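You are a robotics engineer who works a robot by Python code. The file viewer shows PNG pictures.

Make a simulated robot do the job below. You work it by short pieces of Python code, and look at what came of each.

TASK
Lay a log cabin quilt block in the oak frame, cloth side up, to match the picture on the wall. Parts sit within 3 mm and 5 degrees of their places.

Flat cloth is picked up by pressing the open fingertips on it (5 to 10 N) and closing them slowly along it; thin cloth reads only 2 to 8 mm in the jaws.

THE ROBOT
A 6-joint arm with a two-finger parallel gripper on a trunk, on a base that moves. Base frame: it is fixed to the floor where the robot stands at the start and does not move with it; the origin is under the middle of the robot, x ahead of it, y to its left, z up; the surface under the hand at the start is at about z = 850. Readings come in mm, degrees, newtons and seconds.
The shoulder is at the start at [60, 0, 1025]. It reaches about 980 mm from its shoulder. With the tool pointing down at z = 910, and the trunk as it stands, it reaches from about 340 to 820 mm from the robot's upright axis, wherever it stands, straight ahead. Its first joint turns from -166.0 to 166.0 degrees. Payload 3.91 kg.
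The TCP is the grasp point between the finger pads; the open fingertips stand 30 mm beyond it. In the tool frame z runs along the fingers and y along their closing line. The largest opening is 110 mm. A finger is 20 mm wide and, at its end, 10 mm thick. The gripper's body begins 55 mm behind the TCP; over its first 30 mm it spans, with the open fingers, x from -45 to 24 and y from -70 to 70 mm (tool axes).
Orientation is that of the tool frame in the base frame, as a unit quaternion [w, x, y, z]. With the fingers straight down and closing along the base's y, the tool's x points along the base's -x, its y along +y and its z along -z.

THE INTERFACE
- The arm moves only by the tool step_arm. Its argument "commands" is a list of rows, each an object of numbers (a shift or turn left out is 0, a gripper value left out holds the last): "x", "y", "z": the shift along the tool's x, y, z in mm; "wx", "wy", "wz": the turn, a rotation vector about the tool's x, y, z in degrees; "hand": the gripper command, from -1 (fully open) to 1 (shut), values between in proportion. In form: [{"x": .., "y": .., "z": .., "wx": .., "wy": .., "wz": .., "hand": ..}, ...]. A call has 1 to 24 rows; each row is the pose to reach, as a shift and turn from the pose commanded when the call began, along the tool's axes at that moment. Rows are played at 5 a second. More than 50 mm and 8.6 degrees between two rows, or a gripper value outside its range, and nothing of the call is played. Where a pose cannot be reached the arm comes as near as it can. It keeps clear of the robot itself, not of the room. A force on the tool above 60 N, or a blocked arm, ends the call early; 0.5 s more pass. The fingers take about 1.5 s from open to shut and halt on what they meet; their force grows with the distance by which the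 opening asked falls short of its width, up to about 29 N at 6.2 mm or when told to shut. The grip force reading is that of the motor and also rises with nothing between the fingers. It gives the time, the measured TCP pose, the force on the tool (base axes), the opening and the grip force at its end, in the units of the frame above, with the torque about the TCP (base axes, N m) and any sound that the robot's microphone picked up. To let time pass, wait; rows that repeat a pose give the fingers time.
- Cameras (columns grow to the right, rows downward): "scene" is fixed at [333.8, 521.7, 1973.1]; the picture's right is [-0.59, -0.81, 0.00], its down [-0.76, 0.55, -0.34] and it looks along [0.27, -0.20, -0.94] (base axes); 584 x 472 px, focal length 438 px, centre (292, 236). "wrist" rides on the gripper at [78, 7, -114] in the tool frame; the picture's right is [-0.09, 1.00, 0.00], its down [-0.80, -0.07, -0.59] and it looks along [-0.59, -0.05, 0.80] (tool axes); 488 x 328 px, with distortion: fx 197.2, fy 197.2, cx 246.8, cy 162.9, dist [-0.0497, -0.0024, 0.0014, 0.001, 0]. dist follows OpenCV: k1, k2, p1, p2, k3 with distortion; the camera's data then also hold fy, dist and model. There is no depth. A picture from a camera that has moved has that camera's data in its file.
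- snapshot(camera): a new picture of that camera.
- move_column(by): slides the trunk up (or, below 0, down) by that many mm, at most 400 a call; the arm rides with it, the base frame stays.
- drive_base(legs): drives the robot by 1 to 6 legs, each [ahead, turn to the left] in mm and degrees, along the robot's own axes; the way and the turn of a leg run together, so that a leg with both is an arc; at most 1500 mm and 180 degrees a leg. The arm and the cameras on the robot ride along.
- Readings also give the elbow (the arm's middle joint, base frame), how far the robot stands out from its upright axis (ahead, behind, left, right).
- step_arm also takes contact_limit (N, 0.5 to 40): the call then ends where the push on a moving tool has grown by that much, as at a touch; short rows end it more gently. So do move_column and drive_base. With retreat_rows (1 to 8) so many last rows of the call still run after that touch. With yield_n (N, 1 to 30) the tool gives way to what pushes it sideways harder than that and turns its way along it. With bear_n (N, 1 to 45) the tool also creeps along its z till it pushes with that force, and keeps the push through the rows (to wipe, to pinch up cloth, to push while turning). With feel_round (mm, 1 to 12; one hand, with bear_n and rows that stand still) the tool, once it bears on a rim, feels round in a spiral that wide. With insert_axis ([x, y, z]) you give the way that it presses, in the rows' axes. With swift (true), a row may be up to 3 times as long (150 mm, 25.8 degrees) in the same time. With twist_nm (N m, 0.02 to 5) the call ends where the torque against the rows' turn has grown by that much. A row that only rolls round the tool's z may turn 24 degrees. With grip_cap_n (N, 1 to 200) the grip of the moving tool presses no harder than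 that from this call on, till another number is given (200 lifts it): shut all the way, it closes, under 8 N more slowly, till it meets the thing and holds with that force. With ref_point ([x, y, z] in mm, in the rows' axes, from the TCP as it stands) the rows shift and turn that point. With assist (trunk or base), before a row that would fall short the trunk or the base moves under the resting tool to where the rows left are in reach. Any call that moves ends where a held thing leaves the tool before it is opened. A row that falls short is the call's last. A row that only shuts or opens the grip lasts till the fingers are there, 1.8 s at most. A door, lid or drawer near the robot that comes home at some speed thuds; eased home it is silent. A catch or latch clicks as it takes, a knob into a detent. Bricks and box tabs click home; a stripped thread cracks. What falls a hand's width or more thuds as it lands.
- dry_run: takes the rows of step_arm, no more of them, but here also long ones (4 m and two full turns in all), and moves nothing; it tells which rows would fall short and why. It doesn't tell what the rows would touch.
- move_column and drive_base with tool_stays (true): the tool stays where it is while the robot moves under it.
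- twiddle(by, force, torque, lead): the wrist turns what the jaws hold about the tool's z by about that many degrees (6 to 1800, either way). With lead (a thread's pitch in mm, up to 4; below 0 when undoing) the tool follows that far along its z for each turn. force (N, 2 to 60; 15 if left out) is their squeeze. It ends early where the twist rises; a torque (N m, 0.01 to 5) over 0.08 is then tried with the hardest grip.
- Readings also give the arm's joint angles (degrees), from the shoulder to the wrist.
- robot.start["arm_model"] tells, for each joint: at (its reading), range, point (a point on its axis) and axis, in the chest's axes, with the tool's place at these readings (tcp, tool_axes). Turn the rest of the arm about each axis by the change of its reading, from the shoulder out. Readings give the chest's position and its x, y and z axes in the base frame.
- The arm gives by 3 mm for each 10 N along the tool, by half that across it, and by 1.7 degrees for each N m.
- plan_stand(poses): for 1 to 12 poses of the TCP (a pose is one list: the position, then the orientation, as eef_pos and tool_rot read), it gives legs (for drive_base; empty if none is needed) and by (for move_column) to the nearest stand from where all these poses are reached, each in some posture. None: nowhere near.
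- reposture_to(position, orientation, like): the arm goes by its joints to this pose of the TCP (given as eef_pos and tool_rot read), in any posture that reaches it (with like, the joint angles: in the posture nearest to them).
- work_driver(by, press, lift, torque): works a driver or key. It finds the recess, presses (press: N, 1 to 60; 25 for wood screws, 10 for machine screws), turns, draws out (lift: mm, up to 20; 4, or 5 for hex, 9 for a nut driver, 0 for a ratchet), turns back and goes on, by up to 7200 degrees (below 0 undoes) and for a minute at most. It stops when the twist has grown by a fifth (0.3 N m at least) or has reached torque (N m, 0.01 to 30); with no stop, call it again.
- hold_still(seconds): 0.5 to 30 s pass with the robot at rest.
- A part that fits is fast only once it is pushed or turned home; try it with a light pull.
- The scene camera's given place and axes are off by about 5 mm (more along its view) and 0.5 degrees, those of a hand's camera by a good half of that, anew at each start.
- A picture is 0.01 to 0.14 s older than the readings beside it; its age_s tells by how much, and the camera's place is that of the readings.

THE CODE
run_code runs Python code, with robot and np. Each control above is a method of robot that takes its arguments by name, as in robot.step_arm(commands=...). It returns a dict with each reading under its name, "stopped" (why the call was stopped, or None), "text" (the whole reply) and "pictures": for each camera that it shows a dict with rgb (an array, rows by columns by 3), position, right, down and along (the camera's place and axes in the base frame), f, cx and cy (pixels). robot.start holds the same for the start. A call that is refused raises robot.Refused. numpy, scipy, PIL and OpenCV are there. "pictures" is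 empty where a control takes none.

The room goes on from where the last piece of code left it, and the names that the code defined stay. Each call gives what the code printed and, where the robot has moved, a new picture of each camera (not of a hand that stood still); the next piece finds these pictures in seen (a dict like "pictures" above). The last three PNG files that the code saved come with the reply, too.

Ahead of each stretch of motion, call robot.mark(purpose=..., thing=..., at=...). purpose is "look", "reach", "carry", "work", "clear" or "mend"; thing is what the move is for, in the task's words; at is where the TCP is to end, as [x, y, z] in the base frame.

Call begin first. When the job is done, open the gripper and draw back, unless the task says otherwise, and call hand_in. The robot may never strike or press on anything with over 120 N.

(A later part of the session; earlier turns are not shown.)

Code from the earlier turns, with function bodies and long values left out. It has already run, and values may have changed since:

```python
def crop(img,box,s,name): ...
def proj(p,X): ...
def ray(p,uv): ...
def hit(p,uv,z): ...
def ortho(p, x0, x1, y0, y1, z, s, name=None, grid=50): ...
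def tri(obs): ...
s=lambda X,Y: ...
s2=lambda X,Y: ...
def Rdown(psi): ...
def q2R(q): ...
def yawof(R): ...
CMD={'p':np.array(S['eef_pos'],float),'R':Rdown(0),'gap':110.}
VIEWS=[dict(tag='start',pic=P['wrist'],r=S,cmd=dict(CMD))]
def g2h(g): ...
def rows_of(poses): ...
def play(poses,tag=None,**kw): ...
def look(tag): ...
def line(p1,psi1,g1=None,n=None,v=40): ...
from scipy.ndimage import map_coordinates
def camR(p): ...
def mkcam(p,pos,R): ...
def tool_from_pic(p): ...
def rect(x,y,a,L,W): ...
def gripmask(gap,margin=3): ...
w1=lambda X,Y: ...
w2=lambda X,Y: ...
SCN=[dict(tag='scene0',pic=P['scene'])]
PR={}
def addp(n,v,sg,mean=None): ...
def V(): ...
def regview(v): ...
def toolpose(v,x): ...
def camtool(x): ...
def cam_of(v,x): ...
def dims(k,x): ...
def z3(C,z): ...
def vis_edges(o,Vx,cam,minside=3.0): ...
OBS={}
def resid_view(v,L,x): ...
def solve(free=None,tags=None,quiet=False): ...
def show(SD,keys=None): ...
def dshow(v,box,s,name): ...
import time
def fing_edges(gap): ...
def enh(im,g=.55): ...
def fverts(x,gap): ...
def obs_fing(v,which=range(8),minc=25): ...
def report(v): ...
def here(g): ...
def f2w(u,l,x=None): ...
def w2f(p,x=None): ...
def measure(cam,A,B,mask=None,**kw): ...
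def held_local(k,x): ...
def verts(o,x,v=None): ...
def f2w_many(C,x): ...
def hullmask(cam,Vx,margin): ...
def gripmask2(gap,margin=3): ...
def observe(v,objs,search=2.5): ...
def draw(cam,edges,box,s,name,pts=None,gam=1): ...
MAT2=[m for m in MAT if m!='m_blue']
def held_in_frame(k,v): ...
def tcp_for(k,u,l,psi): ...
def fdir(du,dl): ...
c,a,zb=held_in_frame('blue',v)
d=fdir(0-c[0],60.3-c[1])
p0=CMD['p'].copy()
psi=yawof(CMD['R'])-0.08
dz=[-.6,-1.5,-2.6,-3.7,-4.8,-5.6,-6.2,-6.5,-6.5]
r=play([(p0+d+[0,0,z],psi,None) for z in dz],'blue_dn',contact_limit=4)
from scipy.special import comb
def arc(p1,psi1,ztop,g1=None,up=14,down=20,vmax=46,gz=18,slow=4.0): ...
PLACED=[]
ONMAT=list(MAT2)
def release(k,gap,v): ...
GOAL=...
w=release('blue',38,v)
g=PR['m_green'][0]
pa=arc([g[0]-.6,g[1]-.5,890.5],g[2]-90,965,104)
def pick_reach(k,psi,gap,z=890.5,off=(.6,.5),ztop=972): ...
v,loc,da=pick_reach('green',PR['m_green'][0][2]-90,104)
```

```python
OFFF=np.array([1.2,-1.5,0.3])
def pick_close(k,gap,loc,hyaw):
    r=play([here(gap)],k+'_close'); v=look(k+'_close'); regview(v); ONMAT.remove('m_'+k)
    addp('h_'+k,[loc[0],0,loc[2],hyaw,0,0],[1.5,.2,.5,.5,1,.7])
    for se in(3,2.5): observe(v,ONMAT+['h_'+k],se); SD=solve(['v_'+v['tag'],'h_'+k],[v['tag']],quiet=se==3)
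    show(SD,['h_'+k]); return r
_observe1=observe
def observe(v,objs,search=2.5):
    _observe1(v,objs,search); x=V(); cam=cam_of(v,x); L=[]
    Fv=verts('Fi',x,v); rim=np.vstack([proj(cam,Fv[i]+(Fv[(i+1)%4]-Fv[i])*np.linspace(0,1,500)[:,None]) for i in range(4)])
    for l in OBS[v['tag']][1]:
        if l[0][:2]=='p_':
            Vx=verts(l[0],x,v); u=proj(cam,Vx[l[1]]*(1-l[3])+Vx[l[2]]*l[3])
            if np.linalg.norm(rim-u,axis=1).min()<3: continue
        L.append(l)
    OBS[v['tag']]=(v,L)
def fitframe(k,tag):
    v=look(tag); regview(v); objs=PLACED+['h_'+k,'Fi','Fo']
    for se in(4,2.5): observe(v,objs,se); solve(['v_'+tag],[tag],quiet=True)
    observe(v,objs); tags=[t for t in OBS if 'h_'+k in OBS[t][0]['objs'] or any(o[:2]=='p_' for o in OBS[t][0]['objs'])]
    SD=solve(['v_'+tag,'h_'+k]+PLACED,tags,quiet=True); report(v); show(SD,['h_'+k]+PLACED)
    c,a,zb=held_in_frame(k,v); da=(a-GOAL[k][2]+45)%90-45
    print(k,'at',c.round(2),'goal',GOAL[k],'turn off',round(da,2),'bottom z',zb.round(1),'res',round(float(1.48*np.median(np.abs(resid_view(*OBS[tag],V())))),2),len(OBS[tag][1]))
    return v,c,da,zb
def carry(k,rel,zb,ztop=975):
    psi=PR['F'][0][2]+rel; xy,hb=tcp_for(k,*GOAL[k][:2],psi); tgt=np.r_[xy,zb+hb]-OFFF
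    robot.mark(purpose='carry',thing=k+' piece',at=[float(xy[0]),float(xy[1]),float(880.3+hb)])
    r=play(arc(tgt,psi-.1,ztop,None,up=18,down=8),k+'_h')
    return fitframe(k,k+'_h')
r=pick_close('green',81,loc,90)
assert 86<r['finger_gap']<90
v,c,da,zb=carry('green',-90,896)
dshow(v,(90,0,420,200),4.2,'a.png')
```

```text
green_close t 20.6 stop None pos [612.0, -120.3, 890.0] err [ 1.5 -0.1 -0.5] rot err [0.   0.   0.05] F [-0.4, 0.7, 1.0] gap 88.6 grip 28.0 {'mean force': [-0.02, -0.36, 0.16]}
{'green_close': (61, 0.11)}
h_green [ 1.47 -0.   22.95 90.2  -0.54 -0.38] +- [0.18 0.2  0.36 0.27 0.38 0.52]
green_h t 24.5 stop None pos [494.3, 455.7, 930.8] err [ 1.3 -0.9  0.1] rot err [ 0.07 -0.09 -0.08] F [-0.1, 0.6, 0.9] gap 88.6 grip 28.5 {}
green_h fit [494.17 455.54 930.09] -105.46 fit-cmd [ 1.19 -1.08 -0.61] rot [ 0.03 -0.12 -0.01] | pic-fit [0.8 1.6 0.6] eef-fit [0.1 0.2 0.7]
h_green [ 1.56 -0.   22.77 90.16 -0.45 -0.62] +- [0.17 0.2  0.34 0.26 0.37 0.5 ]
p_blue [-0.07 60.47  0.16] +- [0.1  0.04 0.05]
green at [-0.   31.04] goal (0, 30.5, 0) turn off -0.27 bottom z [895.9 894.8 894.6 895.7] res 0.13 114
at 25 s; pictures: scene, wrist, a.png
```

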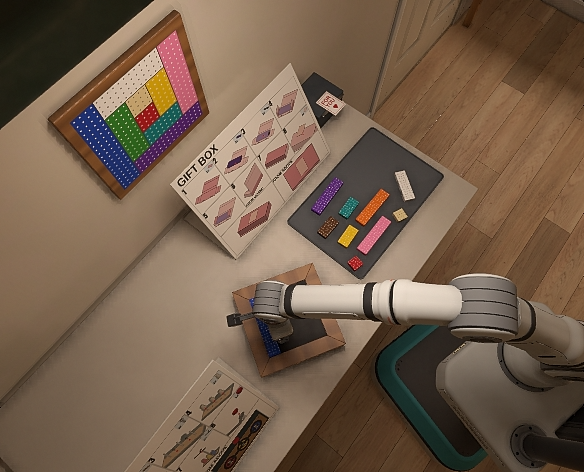

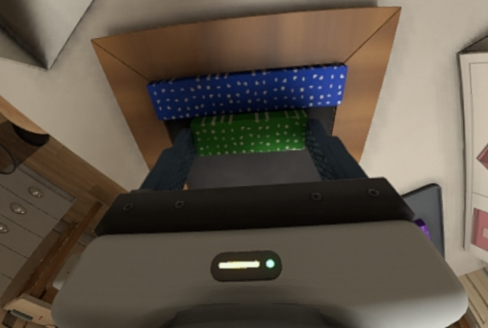

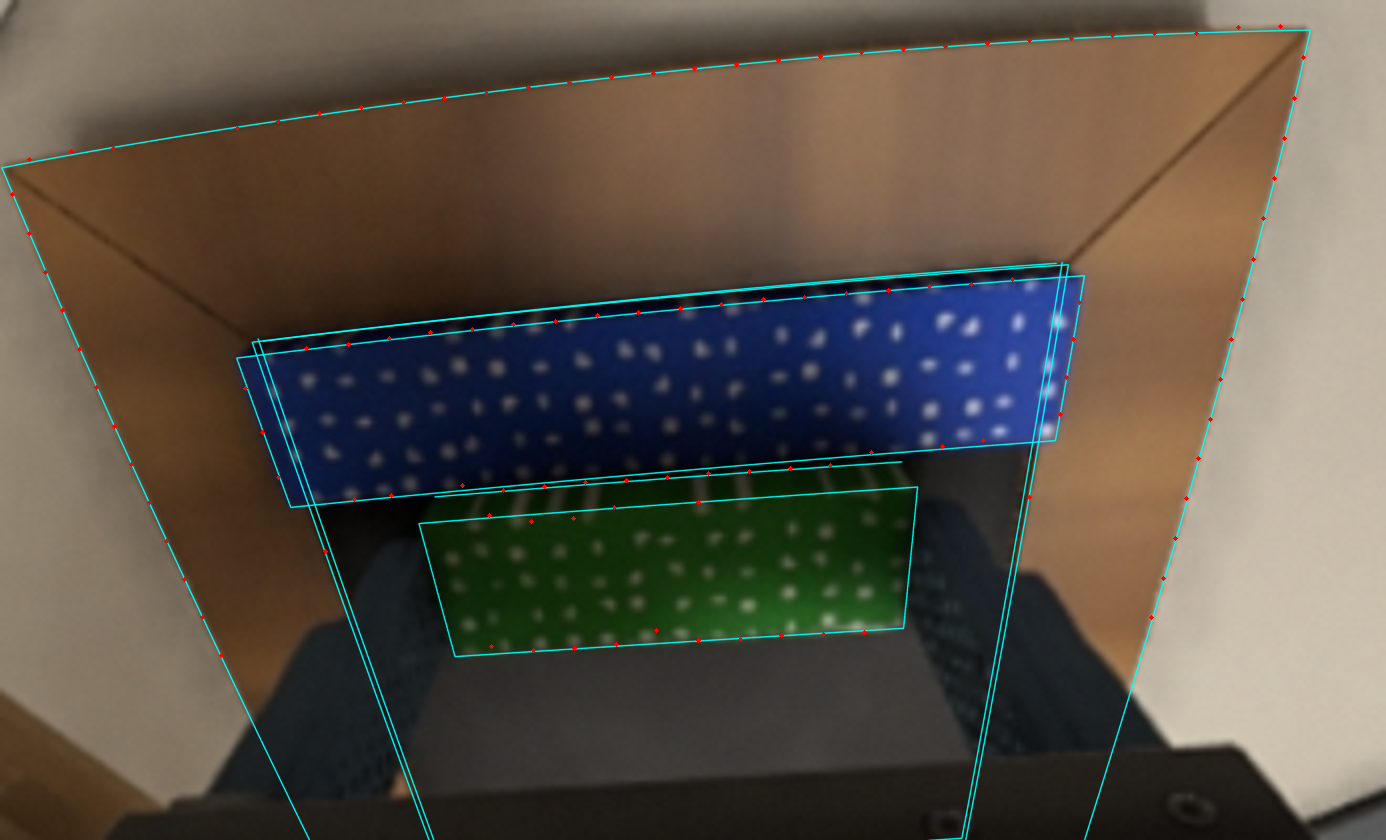

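```python
t0=time.time(); SD=solve(); print(time.time()-t0); show(SD,['wt','wr','zt','h','c','g','bw','h_green','F','Fz','Fi','Fo','Fd','p_blue'])
def state(k,v):
    c,a,zb=held_in_frame(k,v); da=(a-GOAL[k][2]+45)%90-45; print(k,c.round(2),round(da,2),zb.round(1)); return c,da,zb
c,da,zb=state('green',v)
def lower(k,c,da,zb,zend=None,side=(0,0),zside=889,limit=4):
    zfl=PR['Fz'][0][0]-PR['Fd'][0][0]; zend=zfl-.4 if zend is None else zend
    d=fdir(GOAL[k][0]-c[0],GOAL[k][1]-c[1]); sd=fdir(*side); p0=CMD['p'].copy(); psi=yawof(CMD['R'])-da; z0=zb.mean(); H=z0-zend
    zs=[.5,1.8]; 
    while zs[-1]<H-1e-6: zs.append(min(H,zs[-1]+(2.6 if H-zs[-1]>5 else 1.3)))
    po=[(p0+d+sd*np.clip((z0-z-zend-1)/(zside-zend-1),0,1)+[0,0,-z],psi,None) for z in zs]
    robot.mark(purpose='carry',thing=k+' piece',at=[float(q) for q in po[-1][0]])
    r=play(po,k+'_dn',contact_limit=limit); return (r,)+fitframe(k,k+'_dn')
r,v,c,da,zb=lower('green',c,da,zb,side=(0,-.7))
dshow(v,(90,0,420,200),4.2,'a.png')
```

```text
{'scene0': (126, 0.12), 'start': (116, 0.1), 'in1': (119, 0.08), 'in2': (114, 0.13), 'blue_pre': (103, 0.19), 'blue_close': (127, 0.15), 'blue_h1': (172, 0.23), 'blue_h2': (89, 0.1), 'blue_dn': (88, 0.11), 'blue_open': (91, 0.12), 'green_pre': (67, 0.17), 'green_close': (61, 0.1), 'green_h': (114, 0.13)}
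27.434000730514526
wt [-0.74 -1.84  0.86] +- [0.26 0.14 0.46]
wr [0.17 0.18 0.02] +- [0.04 0.04 0.04]
zt [865.89] +- [0.51]
h [12.07] +- [0.08]
c [29.99] +- [0.04]
g [0.71] +- [0.06]
bw [0.01] +- [0.02]
h_green [ 1.39 -0.   23.18 90.21 -0.32 -0.63] +- [0.26 0.2  0.42 0.26 0.39 0.5 ]
F [487.14 427.06 -15.41] +- [0.3  0.27 0.05]
Fz [882.55] +- [0.51]
Fi [150.84] +- [0.19]
Fo [219.27] +- [0.24]
Fd [2.87] +- [0.22]
p_blue [-0.09 60.46  0.12] +- [0.1  0.1  0.05]
green [-0.   31.16] -0.27 [895.6 894.4 894.3 895.5]
green_dn t 26.9 stop stopped in row 9: the force on the tool changed by as much as was asked; the commanded pose now lies on the row's line, as far along as the tool got pos [495.1, 455.7, 916.2] err [ 2.3 -0.3  1.2] rot err [ 0.07 -0.09 -0.26] F [0.6, 0.0, 0.1] gap 88.6 grip 28.7 {}
green_dn fit [494.26 455.63 916.16] -105.43 fit-cmd [ 1.46 -0.36  1.14] rot [ 0.07 -0.05 -0.25] | pic-fit [ 0.4  0.2 -0.9] eef-fit [0.8 0.1 0. ]
h_green [ 1.45  0.   23.14 90.19 -0.67 -0.74] +- [0.17 0.2  0.33 0.26 0.37 0.48]
p_blue [-0.08 60.46  0.1 ] +- [0.06 0.03 0.04]
green at [-0.55 30.78] goal (0, 30.5, 0) turn off -0.21 bottom z [881.7 880.5 880.2 881.4] res 0.13 120
at 27 s; pictures: scene, wrist, a.png
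```

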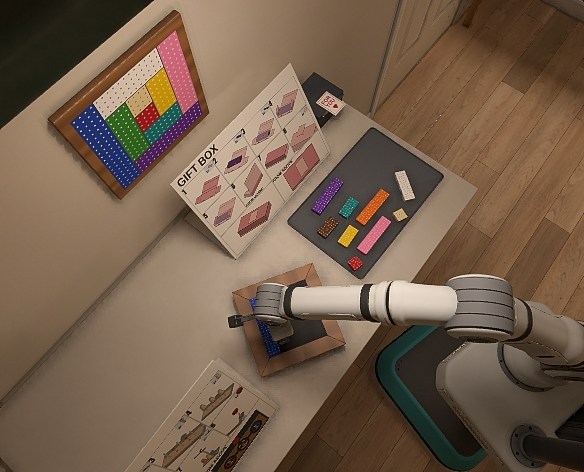

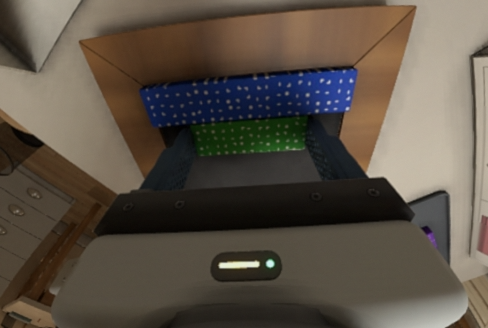

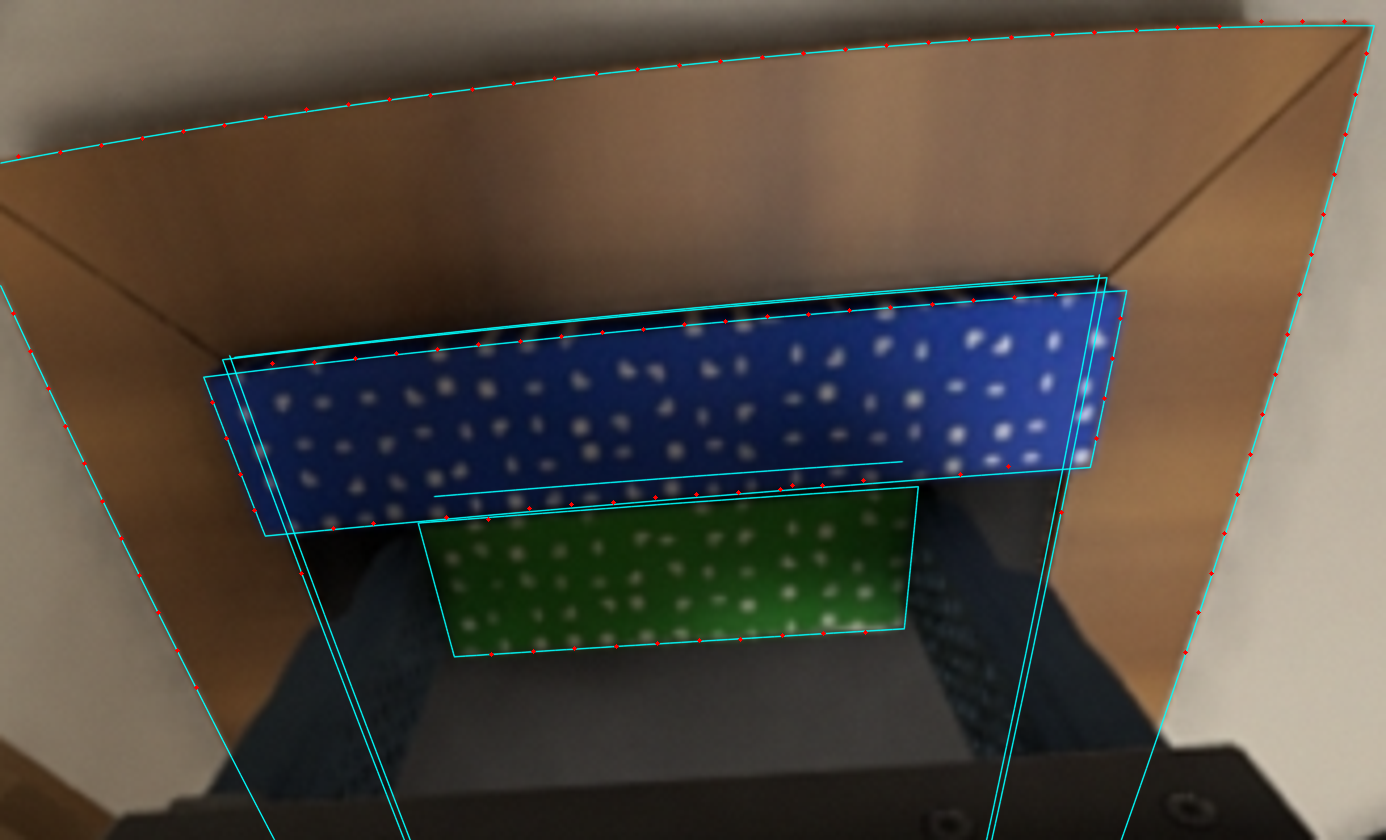

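```python
CMD['p']=CMD['p']+[0,0,.7]
def release(k,gap,v,shift=(0,0)):
    c,a,zb=held_in_frame(k,v); a=GOAL[k][2]+((a-GOAL[k][2]+45)%90-45); c=c+np.array(shift)
    po=[]; p=CMD['p']+fdir(*shift)
    if any(shift): po=[(p,CMD['R'],None)]
    robot.mark(purpose='clear',thing=k+' piece',at=[float(q) for q in p])
    r=play(po+[(p,CMD['R'],gap)],k+'_open'); w=look(k+'_open'); regview(w)
    addp('p_'+k,[c[0],c[1],a],[.4,.4,.4]); PLACED.append('p_'+k)
    for se in(3,2.5): observe(w,PLACED+['Fi','Fo'],se); SD=solve(['v_'+w['tag'],'p_'+k],[w['tag']],quiet=se==3)
    print('held at',c.round(2),round(a,2)); show(SD,['p_'+k]); report(w); return w
w=release('green',98,v,(.6,0))
draw(cam_of(w,V()),[],(120,40,380,200),5,'a.png',gam=.6)
c0=cam_of(SCN[0],V()); Bt=hit(c0,[(236,259),(330,153)],852); print(Bt,np.linalg.norm(Bt[0]-Bt[1]))
for z in(1000,1050,1100,1150):
    T=hit(c0,[(171,183),(291,63)],z); print(z,T.round(0).tolist(),np.linalg.norm(T[0]-T[1]).round())
```

```text
green_open t 27.8 stop None pos [495.3, 455.7, 915.9] err [ 1.9 -0.1  0.2] rot err [ 0.07 -0.09 -0.26] F [0.0, 0.3, 0.4] gap 98.6 grip 0.1 {}
{'green_open': (109, 0.13)}
held at [ 0.05 30.78] -0.21
p_green [-0.72 30.02 -0.66] +- [0.17 0.13 0.25]
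green_open fit [494.43 455.68 915.79] -105.43 fit-cmd [ 1.04 -0.15  0.07] rot [ 0.07 -0.03 -0.25] | pic-fit [ 0.4  0.2 -0.9] eef-fit [0.9 0.  0.1]
[[698.76286146 444.72255696 852.        ]
 [805.01977705  44.11980025 852.        ]] 414.4551855056334
1000 [[909.0, 476.0, 1000.0], [1030.0, 20.0, 1000.0]] 471.0
1050 [[879.0, 478.0, 1050.0], [994.0, 46.0, 1050.0]] 447.0
1100 [[850.0, 481.0, 1100.0], [958.0, 72.0, 1100.0]] 423.0
1150 [[820.0, 483.0, 1150.0], [922.0, 98.0, 1150.0]] 399.0
at 28 s; pictures: scene, wrist, a.png
```

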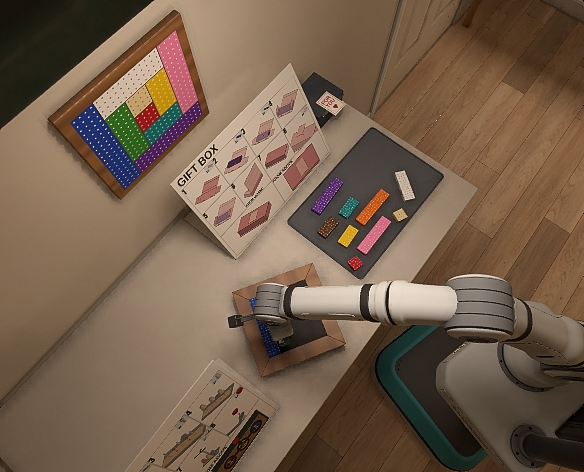

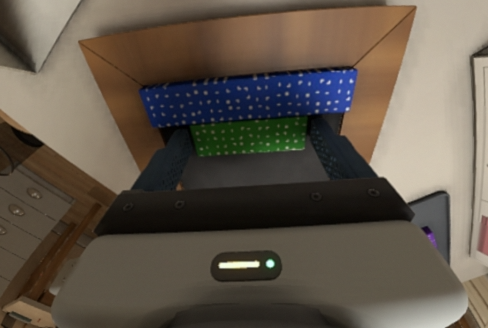

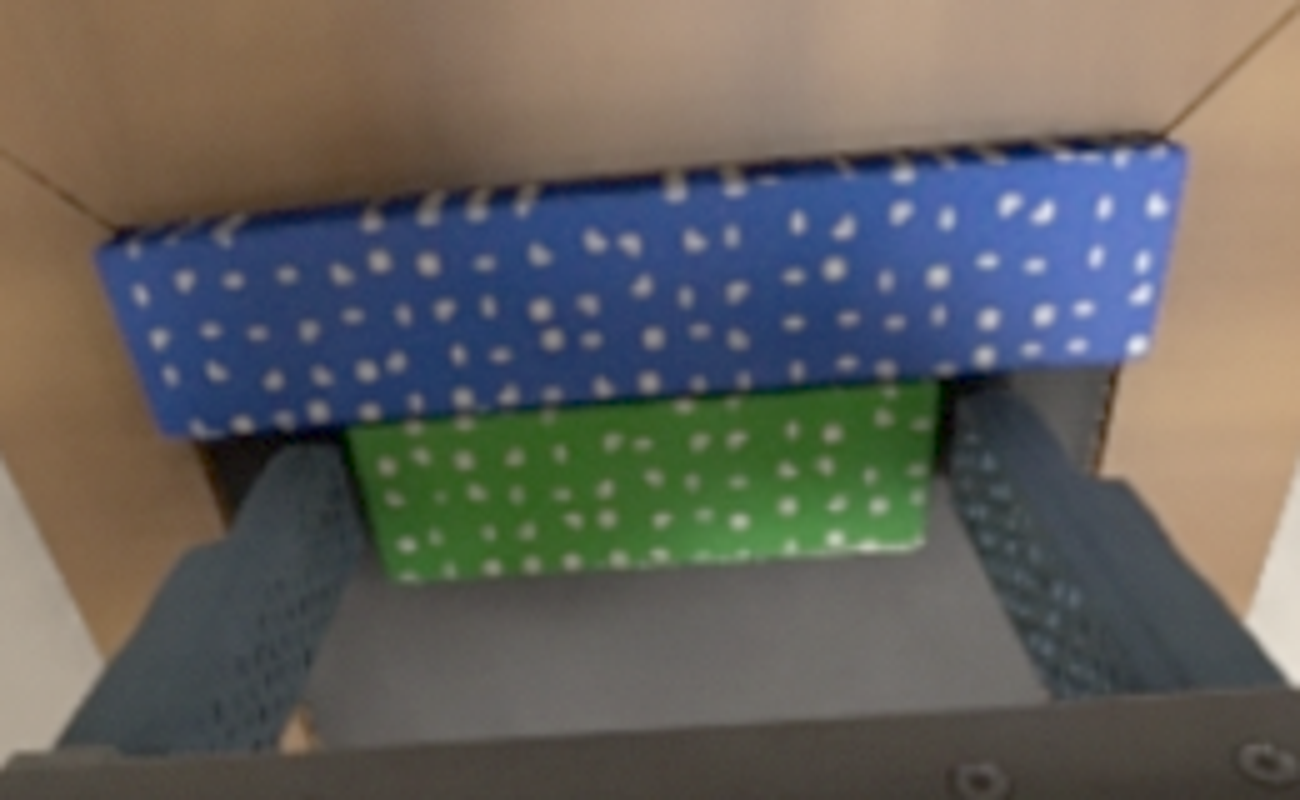

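```python
PR['p_green'][1][:]=[-.45,30.7,-.25]
v,loc,da=pick_reach('purple',PR['m_purple'][0][2],44,z=890.3,off=(.9,.3),ztop=968)
sv=dict(tag='scene1',pic=robot.snapshot(camera='scene')['pictures']['scene']); SCN.append(sv)
observe(sv,PLACED+['Fi','Fo'])
SD=solve(['Fd']+PLACED,[t for t in OBS if any(o[:2]=='p_' for o in OBS[t][0]['objs'])]); show(SD)
dshow(sv,(225,255,355,385),7,'b.png')
```

```text
purple_pre t 31.0 stop None pos [698.9, 136.3, 891.5] err [ 2.5 -1.8  1.2] rot err [0.2  0.28 0.18] F [-0.6, 0.2, 0.5] gap 44.1 grip 0.1 {}
purple_pre fit [697.77 137.59 890.53] -71.22 fit-cmd [ 1.38 -0.48  0.23] rot [0.06 0.16 0.16] | pic-fit [0.6 0.1 0.1] eef-fit [ 1.1 -1.3  1. ]
purple in tool [ 0.85 -0.16 24.65] turn -0.14 n 183
{'blue_open': (91, 0.13), 'green_h': (114, 0.12), 'green_dn': (120, 0.13), 'green_open': (109, 0.13), 'scene1': (46, 0.17)}
Fd [2.76] +- [0.07]
p_blue [-0.08 60.47  0.11] +- [0.04 0.03 0.03]
p_green [-0.78 30.02 -0.65] +- [0.15 0.12 0.24]
at 31 s; pictures: scene, wrist, a.png, b.png
```

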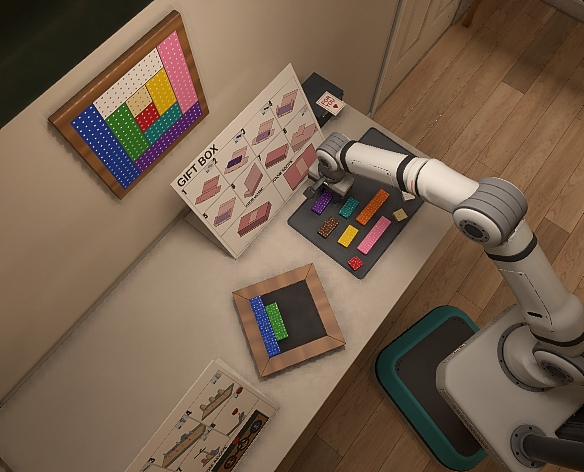

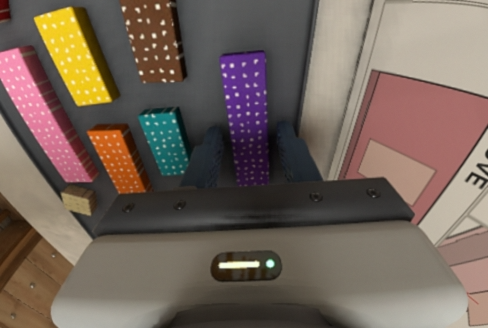

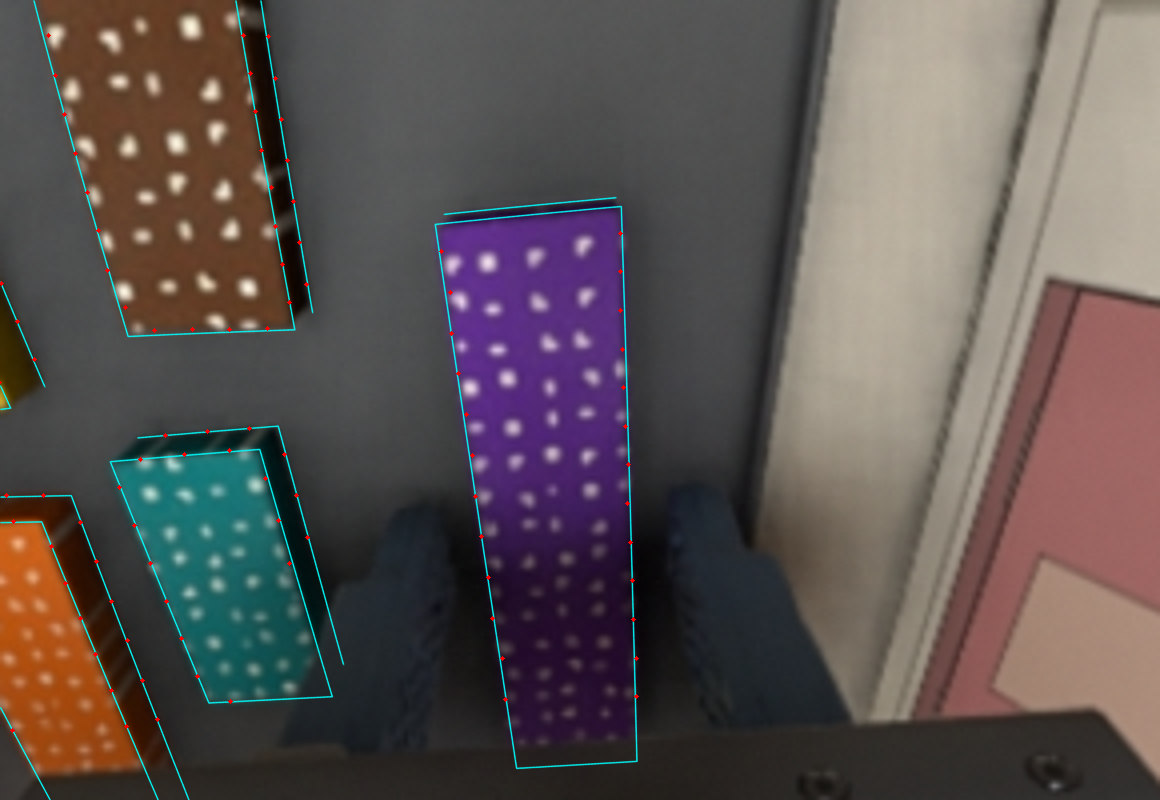

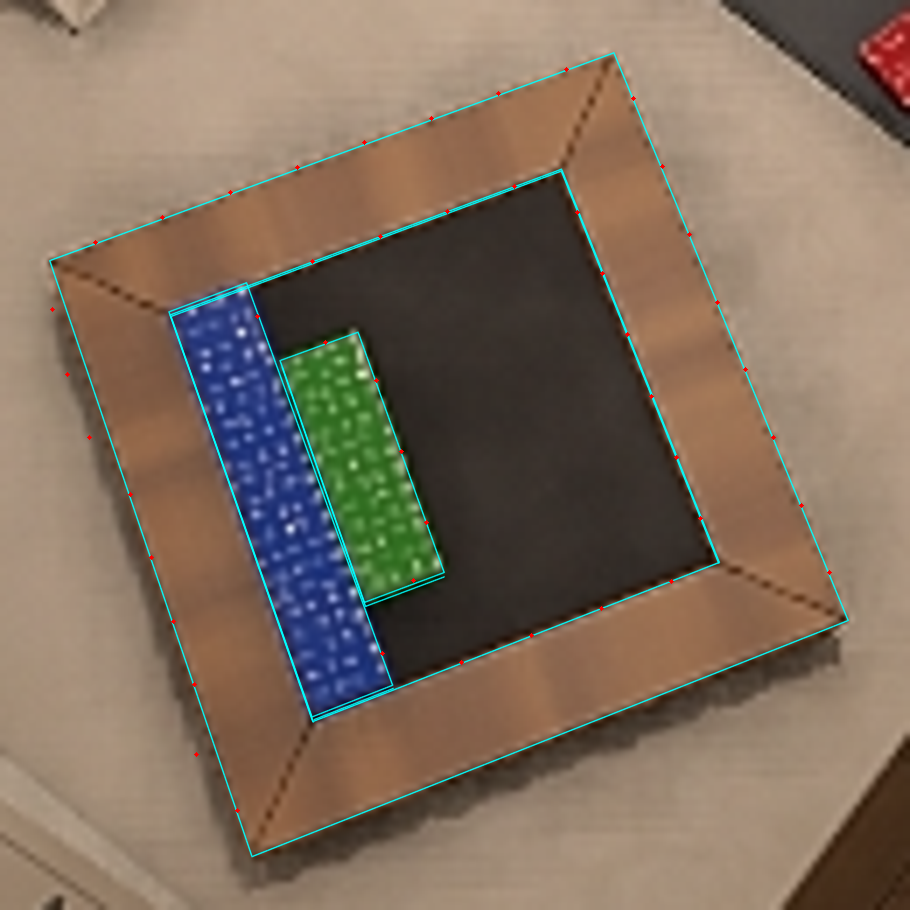

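```python
from scipy.special import ndtr
MO={'pol':0,'band':None}
def _measure0(cam,A,B,mask=None,half=2.0,search=2.5,chunk=11,minc=14,skip=2.0):
    img=cam.setdefault('_f',cam['rgb'].astype(np.float32)); pol=MO['pol']; band=MO['band']
    ts=np.linspace(0,1,200); U=proj(cam,A+(B-A)*ts[:,None]); sl=np.r_[0,np.cumsum(np.linalg.norm(np.diff(U,axis=0),axis=1))]
    if sl[-1]<2*skip+3: return []
    n=max(1,int(round((sl[-1]-2*skip)/chunk))); bd=np.linspace(skip,sl[-1]-skip,n+1); out=[]
    ex=3 if band else 0; offs=np.arange(-(half+search+ex),half+search+ex+.01,.25)
    for a,b in zip(bd[:-1],bd[1:]):
        tt=np.interp(np.linspace(a,b,max(4,int((b-a)*2))),sl,ts); u=proj(cam,A+(B-A)*tt[:,None])
        tg=u[-1]-u[0]; tg/=np.linalg.norm(tg); nr=np.array([-tg[1],tg[0]]); Q=u[:,None]+offs[None,:,None]*nr-.5
        if Q[...,0].min()<0 or Q[...,1].min()<0 or Q[...,0].max()>img.shape[1]-1 or Q[...,1].max()>img.shape[0]-1: continue
        pr=np.stack([map_coordinates(img[...,c],[Q[...,1],Q[...,0]],order=1) for c in range(3)],-1)
        if pol:
            lum=pol*pr.min(-1) if pol>0 else -pr.mean(-1); dev=(lum-np.percentile(lum,20,axis=0))[:,np.abs(offs)<=3].max(1)
            pr=pr[dev<=max(np.percentile(dev,35),5)].mean(0)
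        else: pr=np.median(pr,0)
        tm=np.interp((a+b)/2,sl,ts); Xm=A+(B-A)*tm; um=proj(cam,Xm)
        if band:
            w_=(proj(cam,Xm-[0,0,band])-um)@nr; sg=np.sign(w_); w_=abs(w_); o_=offs*sg; best=[]
            sh=np.arange(-search,search+.01,.05)
            for s_ in sh:
                m=(o_>s_-2.2)&(o_<s_+w_+2.2); s1=ndtr((o_[m]-s_)/.62); s2_=ndtr((o_[m]-s_-w_)/.62)
                M=np.c_[1-s1+.3*(s1-s2_),s2_]; co=np.linalg.lstsq(M,pr[m],rcond=None)[0]; best.append((np.mean((M@co-pr[m])**2)/(np.var(pr[m],axis=0).mean()+4),co))
            i=int(np.argmin([q[0] for q in best]))
            if best[i][0]>.15 or i in(0,len(sh)-1): continue
            out.append((tm,um+sh[i]*sg*nr,nr,.7*np.linalg.norm(best[i][1][0]),0)); continue
        g=np.linalg.norm(pr[6:]-pr[:-6],axis=1); og=offs[3:-3]
        gg=g*(np.abs(og)<=search)*np.exp(-.5*(og/(1.5*search))**2); i=int(np.argmax(gg))+3; k=int(half*4)
        lo,hi=pr[max(0,i-k)],pr[min(len(pr)-1,i+k)]; dv=hi-lo; C=np.linalg.norm(dv)
        if C<minc: continue
        f=(pr-lo)@dv/C**2; js=[j for j in range(max(0,i-k),min(len(pr)-1,i+k)) if f[j]<.5<=f[j+1]]
        if not js: continue
        j=min(js,key=lambda j:abs(j-i)); o=offs[j]+.25*(.5-f[j])/(f[j+1]-f[j])
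        out.append((tm,um+o*nr,nr,C,np.sign(dv.sum())))
    return out
def vis_edges(o,Vx,cam,minside=3.6):
    out=[]
    for i in range(4):
        j=(i+1)%4; m=(Vx[i]+Vx[j])/2; n=m-Vx[:4].mean(0); n/=np.linalg.norm(n)
        if o=='Fi': n=-n
        if (cam['position']-m)@n<=0: out.append((i,j,2.0)); continue
        mb=(Vx[i+4]+Vx[j+4])/2; tg=proj(cam,m+(Vx[j]-Vx[i])*.01)-proj(cam,m); tg/=np.linalg.norm(tg); dv=proj(cam,mb)-proj(cam,m); wpx=abs(dv[0]*tg[1]-dv[1]*tg[0])
        if wpx>=minside:
            out.append((i,j,min(2.0,wpx/2)))
            if o!='Fo': out.append((i+4,j+4,min(2.0,wpx/2)))
        elif wpx<.3: out.append((i,j,2.0))
        else: out.append((i,j,-2.0))
    return out
def blocked(cam,X,Vb,pad=.0):
    # does the sight line to X pass through box Vb?
    c=Vb.mean(0); E=np.array([Vb[0]-Vb[1],Vb[0]-Vb[3],Vb[0]-Vb[4]]); hs=np.linalg.norm(E,axis=1)/2; E=E/(2*hs[:,None]); hs=hs+pad
    a=E@(X-c); d=E@(cam['position']-X)+1e-12; t1,t2=(-hs-a)/d,(hs-a)/d
    return max(np.minimum(t1,t2).max(),0)<min(np.maximum(t1,t2).min(),1)
def observe(v,objs,search=2.5):
    x=V(); cam=cam_of(v,x); L=[]; sc_=v['tag'].startswith('scene')
    base=v.get('smask',np.zeros(cam['rgb'].shape[:2],np.uint8)) if sc_ else gripmask2(v['r']['finger_gap'],3)
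    VX={o:verts(o,x,v) for o in objs}; HM={o:hullmask(cam,VX[o],2 if sc_ else 3) for o in objs if o[:2] in('h_','p_')}
    Fv=verts('Fi',x,v); rim=np.vstack([proj(cam,Fv[i]+(Fv[(i+1)%4]-Fv[i])*np.linspace(0,1,500)[:,None]) for i in range(4)])
    for o in objs:
        Vx=VX[o]; m=base.copy()
        for o2,mm in HM.items():
            if o2!=o and (o2[:2]=='h_' or o[0]=='F' or o[:2]=='p_' or (o[:2]=='h_' and v['tag'].endswith('_dn'))): m|=mm
        for i,j,hf in vis_edges(o,Vx,cam):
            if i>=4 and (o=='Fi' or (o[:2]=='p_' and np.abs(w2f((Vx[i]+Vx[j])/2,x)).max()>70)): continue
            MO['pol']=0 if o[0]=='F' else (-1 if o[2:] in('white','tan') else 1); MO['band']=None
            if hf<0: MO['band']=Vx[0,2]-Vx[4,2]-(x['Fd'][0] if o[:2]=='p_' and np.abs(w2f((Vx[i]+Vx[j])/2,x)).max()>70 else 0)
            for t,u,n,C,sg in measure(cam,Vx[i],Vx[j],m,half=abs(hf),search=search):
                X=Vx[i]*(1-t)+Vx[j]*t
                if o[:2]=='p_' and hf>0 and np.linalg.norm(rim-proj(cam,X),axis=1).min()<3: continue
                if o[:2]=='m_' and any(blocked(cam,X,VX[q],1.5) for q in objs if q!=o and q[:2]=='m_'): continue
                L.append((o,i,j,t,u,n,min(1,C/60)*(.7 if hf<0 else 1),sg))
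    MO['pol']=0; MO['band']=None
    OBS[v['tag']]=(v,L); v['objs']=objs
r=pick_close('purple',22,loc,0); assert 26<r['finger_gap']<30
t0=time.time()
for t,(vv,L) in list(OBS.items()):
    fl=[l for l in L if l[0]=='fing']; observe(vv,vv['objs'],2.0); OBS[t][1].extend(fl)
print(time.time()-t0)
SD=solve(); print(time.time()-t0); show(SD,['wt','wr','zt','h','c','g','bw','h_blue','h_green','h_purple','F','Fz','Fi','Fo','Fd']+PLACED)
dshow(VIEWS[-1],(110,0,400,200),4,'a.png')
```

```text
purple_close t 32.2 stop None pos [697.3, 137.6, 892.1] err [ 0.9 -0.5  1.8] rot err [0.04 0.25 0.18] F [-0.8, -1.4, 1.0] gap 28.4 grip 28.2 {'mean force': [0.04, -0.01, 0.2]}
{'purple_close': (169, 0.22)}
h_purple [ 2.000e-01 -1.000e-02  2.554e+01 -1.800e-01 -2.450e+00 -1.700e-01] +- [0.12 0.13 0.43 0.18 0.72 0.69]
9.332302331924438
{'scene0': (119, 0.1), 'start': (126, 0.14), 'in1': (125, 0.11), 'in2': (123, 0.16), 'blue_pre': (127, 0.17), 'blue_close': (118, 0.17), 'blue_h1': (152, 0.16), 'blue_h2': (81, 0.12), 'blue_dn': (79, 0.11), 'blue_open': (70, 0.11), 'green_pre': (26, 0.1), 'green_close': (56, 0.1), 'green_h': (111, 0.13), 'green_dn': (98, 0.09), 'green_open': (99, 0.09), 'purple_pre': (147, 0.12), 'scene1': (52, 0.12), 'purple_close': (169, 0.12)}
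45.07360863685608
wt [-0.49 -1.91  0.19] +- [0.22 0.13 0.4 ]
wr [0.13 0.13 0.03] +- [0.04 0.03 0.04]
zt [866.66] +- [0.44]
h [12.42] +- [0.06]
c [29.97] +- [0.03]
g [0.64] +- [0.05]
bw [-0.01] +- [0.02]
h_blue [ 1.070e+00 -1.000e-02  2.479e+01  1.000e-01  6.000e-02  1.000e-02] +- [0.21 0.07 0.52 0.07 0.43 0.5 ]
h_green [ 1.11 -0.   23.16 90.16 -0.8  -0.86] +- [0.24 0.2  0.4  0.26 0.36 0.5 ]
h_purple [ 3.200e-01 -1.000e-02  2.537e+01 -1.600e-01 -2.030e+00 -1.300e-01] +- [0.23 0.13 0.44 0.19 0.75 0.69]
F [487.3  427.12 -15.43] +- [0.23 0.24 0.04]
Fz [883.] +- [0.45]
Fi [150.9] +- [0.17]
Fo [219.44] +- [0.21]
Fd [2.9] +- [0.18]
p_blue [-0.12 60.52  0.09] +- [0.06 0.09 0.04]
p_green [-0.77 30.21 -0.65] +- [0.21 0.17 0.27]
at 32 s; pictures: scene, wrist, a.png
```

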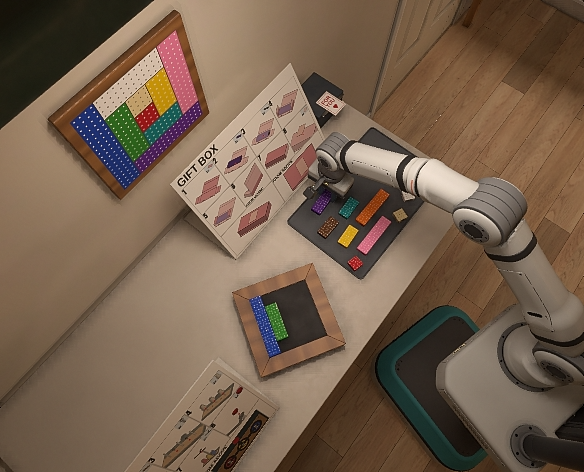

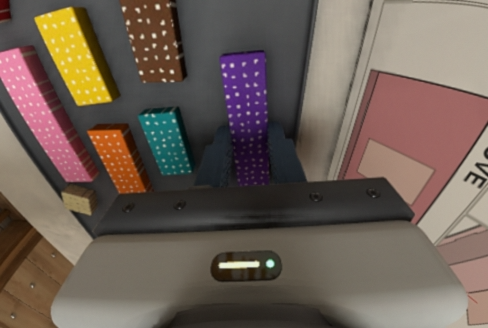

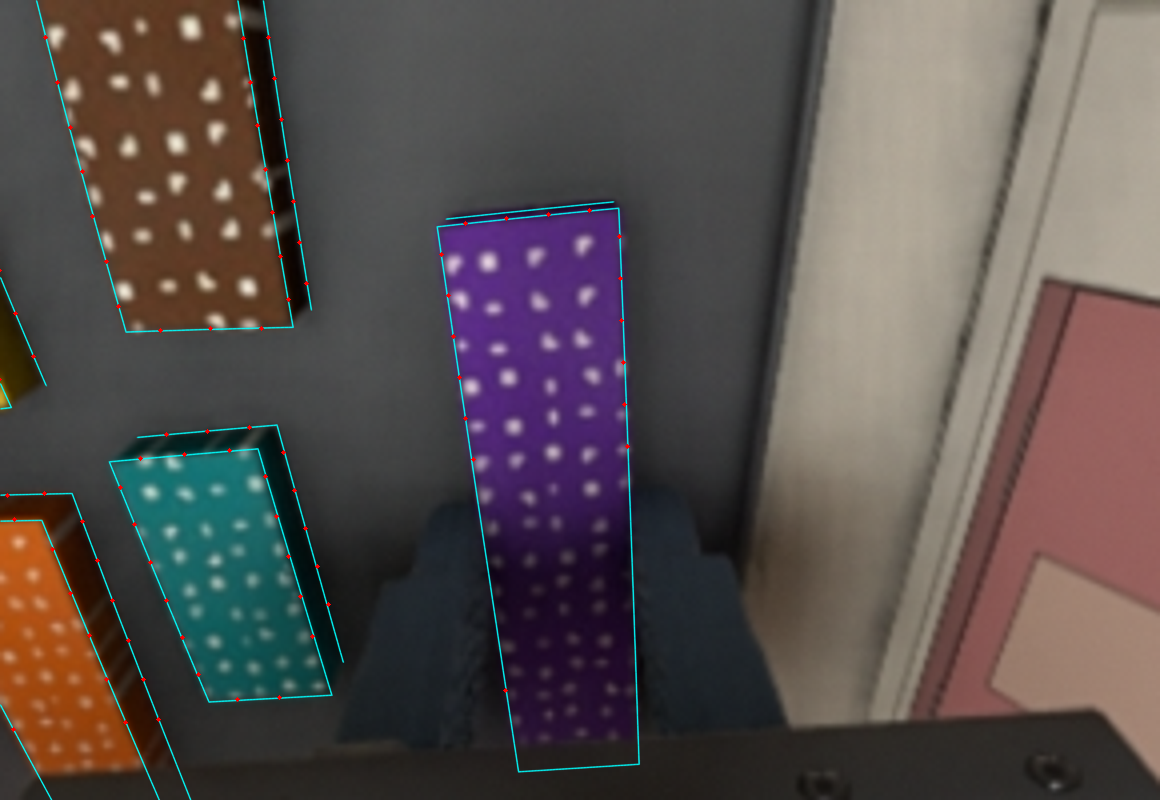

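```python
for k in('blue','green','purple'): PR['h_'+k][2][4:]=.25
def pick_close(k,gap,loc,hyaw):
    r=play([here(gap)],k+'_close'); v=look(k+'_close'); regview(v); ONMAT.remove('m_'+k)
    addp('h_'+k,[loc[0],0,loc[2],hyaw,0,0],[.7,.2,.4,.4,.25,.25])
    for se in(3,2.5): observe(v,ONMAT+['h_'+k],se); SD=solve(['v_'+v['tag'],'h_'+k],[v['tag']],quiet=se==3)
    show(SD,['h_'+k]); return r
show(solve(['h_purple'],['purple_close']))
def tang(xy):
    d=np.array(xy[:2])-[60,0]; d/=np.linalg.norm(d); return np.array([-d[1],d[0],0])
def carry(k,rel,zb,ztop=975,short=.9,dpsi=.35):
    psi=PR['F'][0][2]+rel; xy,hb=tcp_for(k,*GOAL[k][:2],psi); tgt=np.r_[xy,zb+hb]-OFFF-short*tang(xy)
    robot.mark(purpose='carry',thing=k+' piece',at=[float(xy[0]),float(xy[1]),float(880.3+hb)])
    r=play(arc(tgt,psi+dpsi,ztop,None,up=18,down=8),k+'_h')
    return fitframe(k,k+'_h')
OFFF=np.array([1.3,-1.0,0.0]); GOAL['purple']=(-60.5,-15.0,-90)
v,c,da,zb=carry('purple',-90,896)
dshow(v,(130,0,450,200),4.4,'a.png')
```

```text
{'purple_close': (169, 0.13)}
h_purple [ 4.800e-01 -1.000e-02  2.569e+01 -1.000e-01 -1.900e-01 -2.000e-02] +- [0.12 0.13 0.41 0.2  0.24 0.25]
purple_h t 35.4 stop None pos [425.9, 427.2, 935.4] err [ 1.6 -1.6  1.3] rot err [ 0.05 -0.25 -0.2 ] F [1.1, 0.1, 0.0] gap 28.4 grip 28.6 {}
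purple_h fit [425.98 427.83 934.49] -105.3 fit-cmd [ 1.71 -0.92  0.37] rot [-0.01 -0.24 -0.22] | pic-fit [ 0.1  0.9 -0.6] eef-fit [-0.1 -0.6  0.9]
h_purple [ 5.900e-01  6.000e-02  2.519e+01  9.000e-02 -1.400e-01 -1.000e-02] +- [0.09 0.09 0.34 0.12 0.24 0.25]
p_blue [-0.11 60.52  0.09] +- [0.04 0.03 0.03]
p_green [-0.77 30.29 -0.71] +- [0.12 0.1  0.15]
purple at [-59.08 -15.04] goal (-60.5, -15.0, -90) turn off 0.05 bottom z [896.8 897.  896.9 896.7] res 0.1 81
at 35 s; pictures: scene, wrist, a.png
```

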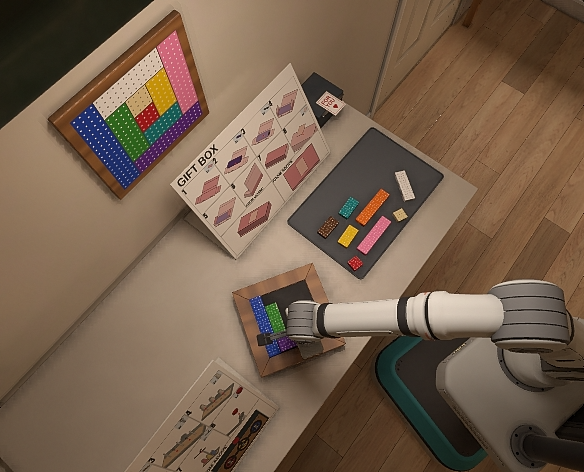

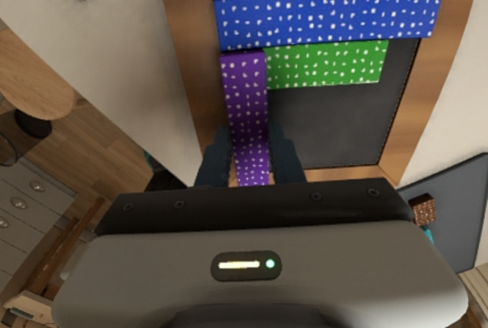

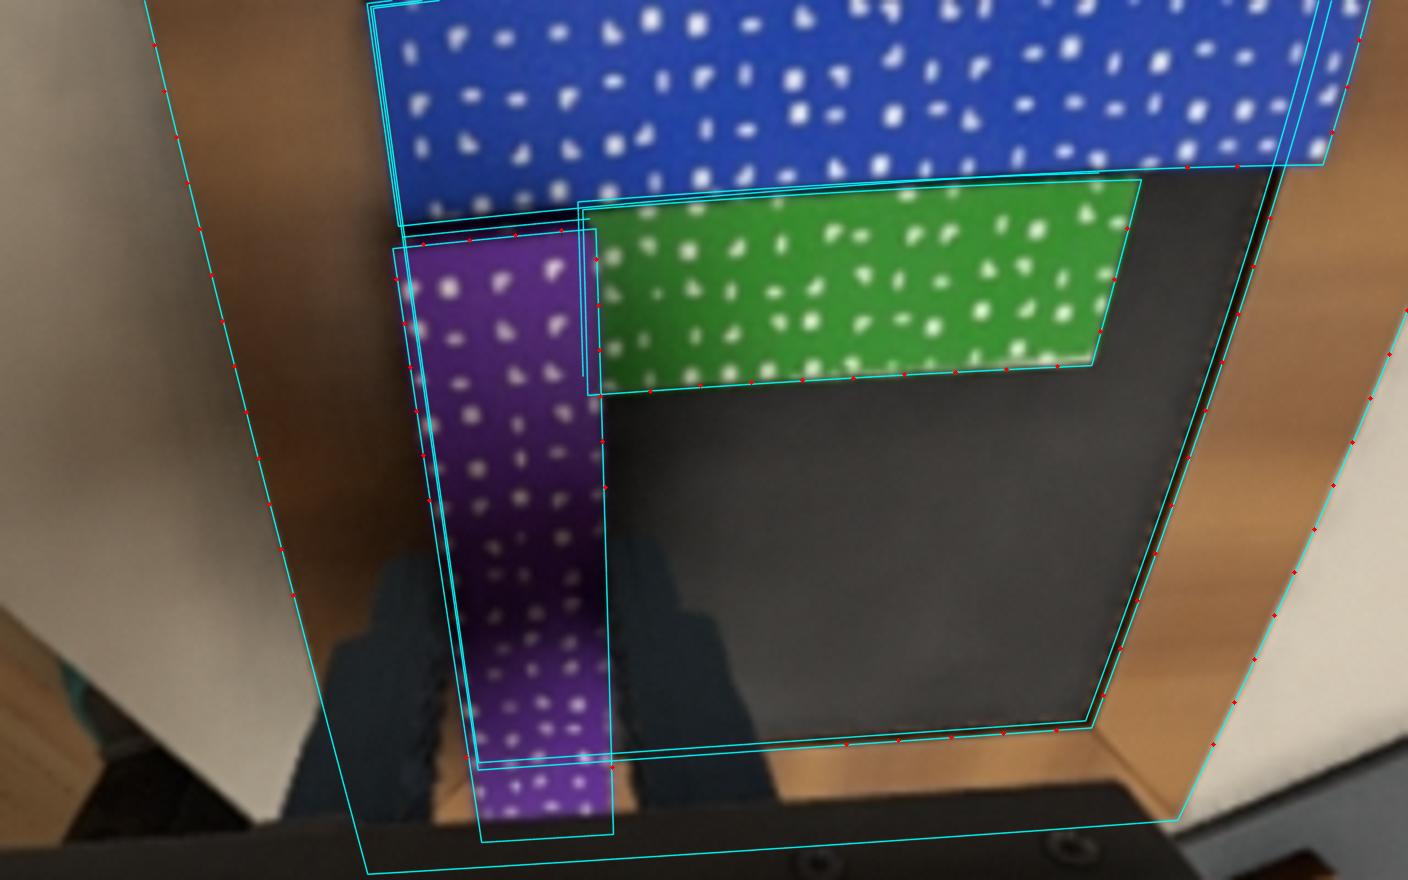

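```python
x=V(); cam=cam_of(v,x); zt_=x['Fz'][0]-x['Fd'][0]+x['h'][0]
def prof(cam,us,ls,z,axis):
    x=V(); Ug,Lg=np.meshgrid(us,ls,indexing='ij'); X=z3(f2w_many(np.c_[Ug.ravel(),Lg.ravel()],x),z); uv=proj(cam,X)-.5
    I=np.stack([map_coordinates(cam['rgb'][...,c].astype(float),[uv[:,1],uv[:,0]],order=1) for c in range(3)],-1).reshape(len(us),len(ls),3)
    return np.median(I,axis)
us=np.arange(-47.5,-42.9,.25)
for u_,q in zip(us,prof(cam,us,np.linspace(42.5,44,5),zt_,1)): print(u_,q.round())
w=[q for q in VIEWS if q['tag']=='green_open'][0]; c2=cam_of(w,x)
for u_,q in zip(us,prof(c2,us,np.linspace(20,42,30),zt_,1)): print(u_,q.round(),prof(c2,[u_+90],np.linspace(20,42,30),zt_,1)[0].round())
draw(cam,[],(205,25,295,105),12,'a.png',gam=.7)
```

```text
-47.5 [33. 11. 51.]
-47.25 [33. 12. 51.]
-47.0 [32. 12. 50.]
-46.75 [31. 12. 50.]
-46.5 [30. 12. 49.]
-46.25 [28. 12. 47.]
-46.0 [27. 13. 46.]
-45.75 [25. 17. 44.]
-45.5 [25. 20. 43.]
-45.25 [24. 25. 41.]
-45.0 [27. 32. 42.]
-44.75 [34. 39. 44.]
-44.5 [35. 48. 46.]
-44.25 [41. 60. 49.]
-44.0 [46. 72. 51.]
-43.75 [49. 82. 53.]
-43.5 [49. 88. 52.]
-43.25 [50. 94. 50.]
-43.0 [49. 99. 48.]
-47.5 [6. 8. 7.] [34. 52. 27.]
-47.25 [5. 7. 5.] [32. 50. 25.]
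-47.0 [4. 7. 4.] [29. 45. 22.]
-46.75 [4. 7. 3.] [26. 39. 19.]
-46.5 [4. 8. 3.] [20. 33. 15.]
-46.25 [ 4. 11.  3.] [15. 27. 11.]
-46.0 [ 6. 14.  4.] [11. 20.  7.]
-45.75 [ 8. 18.  5.] [ 8. 16.  5.]
-45.5 [ 9. 22.  6.] [ 7. 12.  4.]
-45.25 [11. 26.  7.] [5. 9. 3.]
-45.0 [13. 30.  8.] [5. 7. 2.]
-44.75 [15. 33.  9.] [6. 6. 3.]
-44.5 [16. 36. 10.] [6. 6. 4.]
-44.25 [17. 38. 10.] [6. 6. 5.]
-44.0 [17. 40. 10.] [7. 6. 6.]
-43.75 [18. 41. 10.] [7. 7. 7.]
-43.5 [18. 42. 10.] [8. 8. 8.]
-43.25 [18. 42. 10.] [11. 11. 11.]
-43.0 [18. 42. 11.] [13. 14. 14.]
at 35 s; pictures: a.png
```

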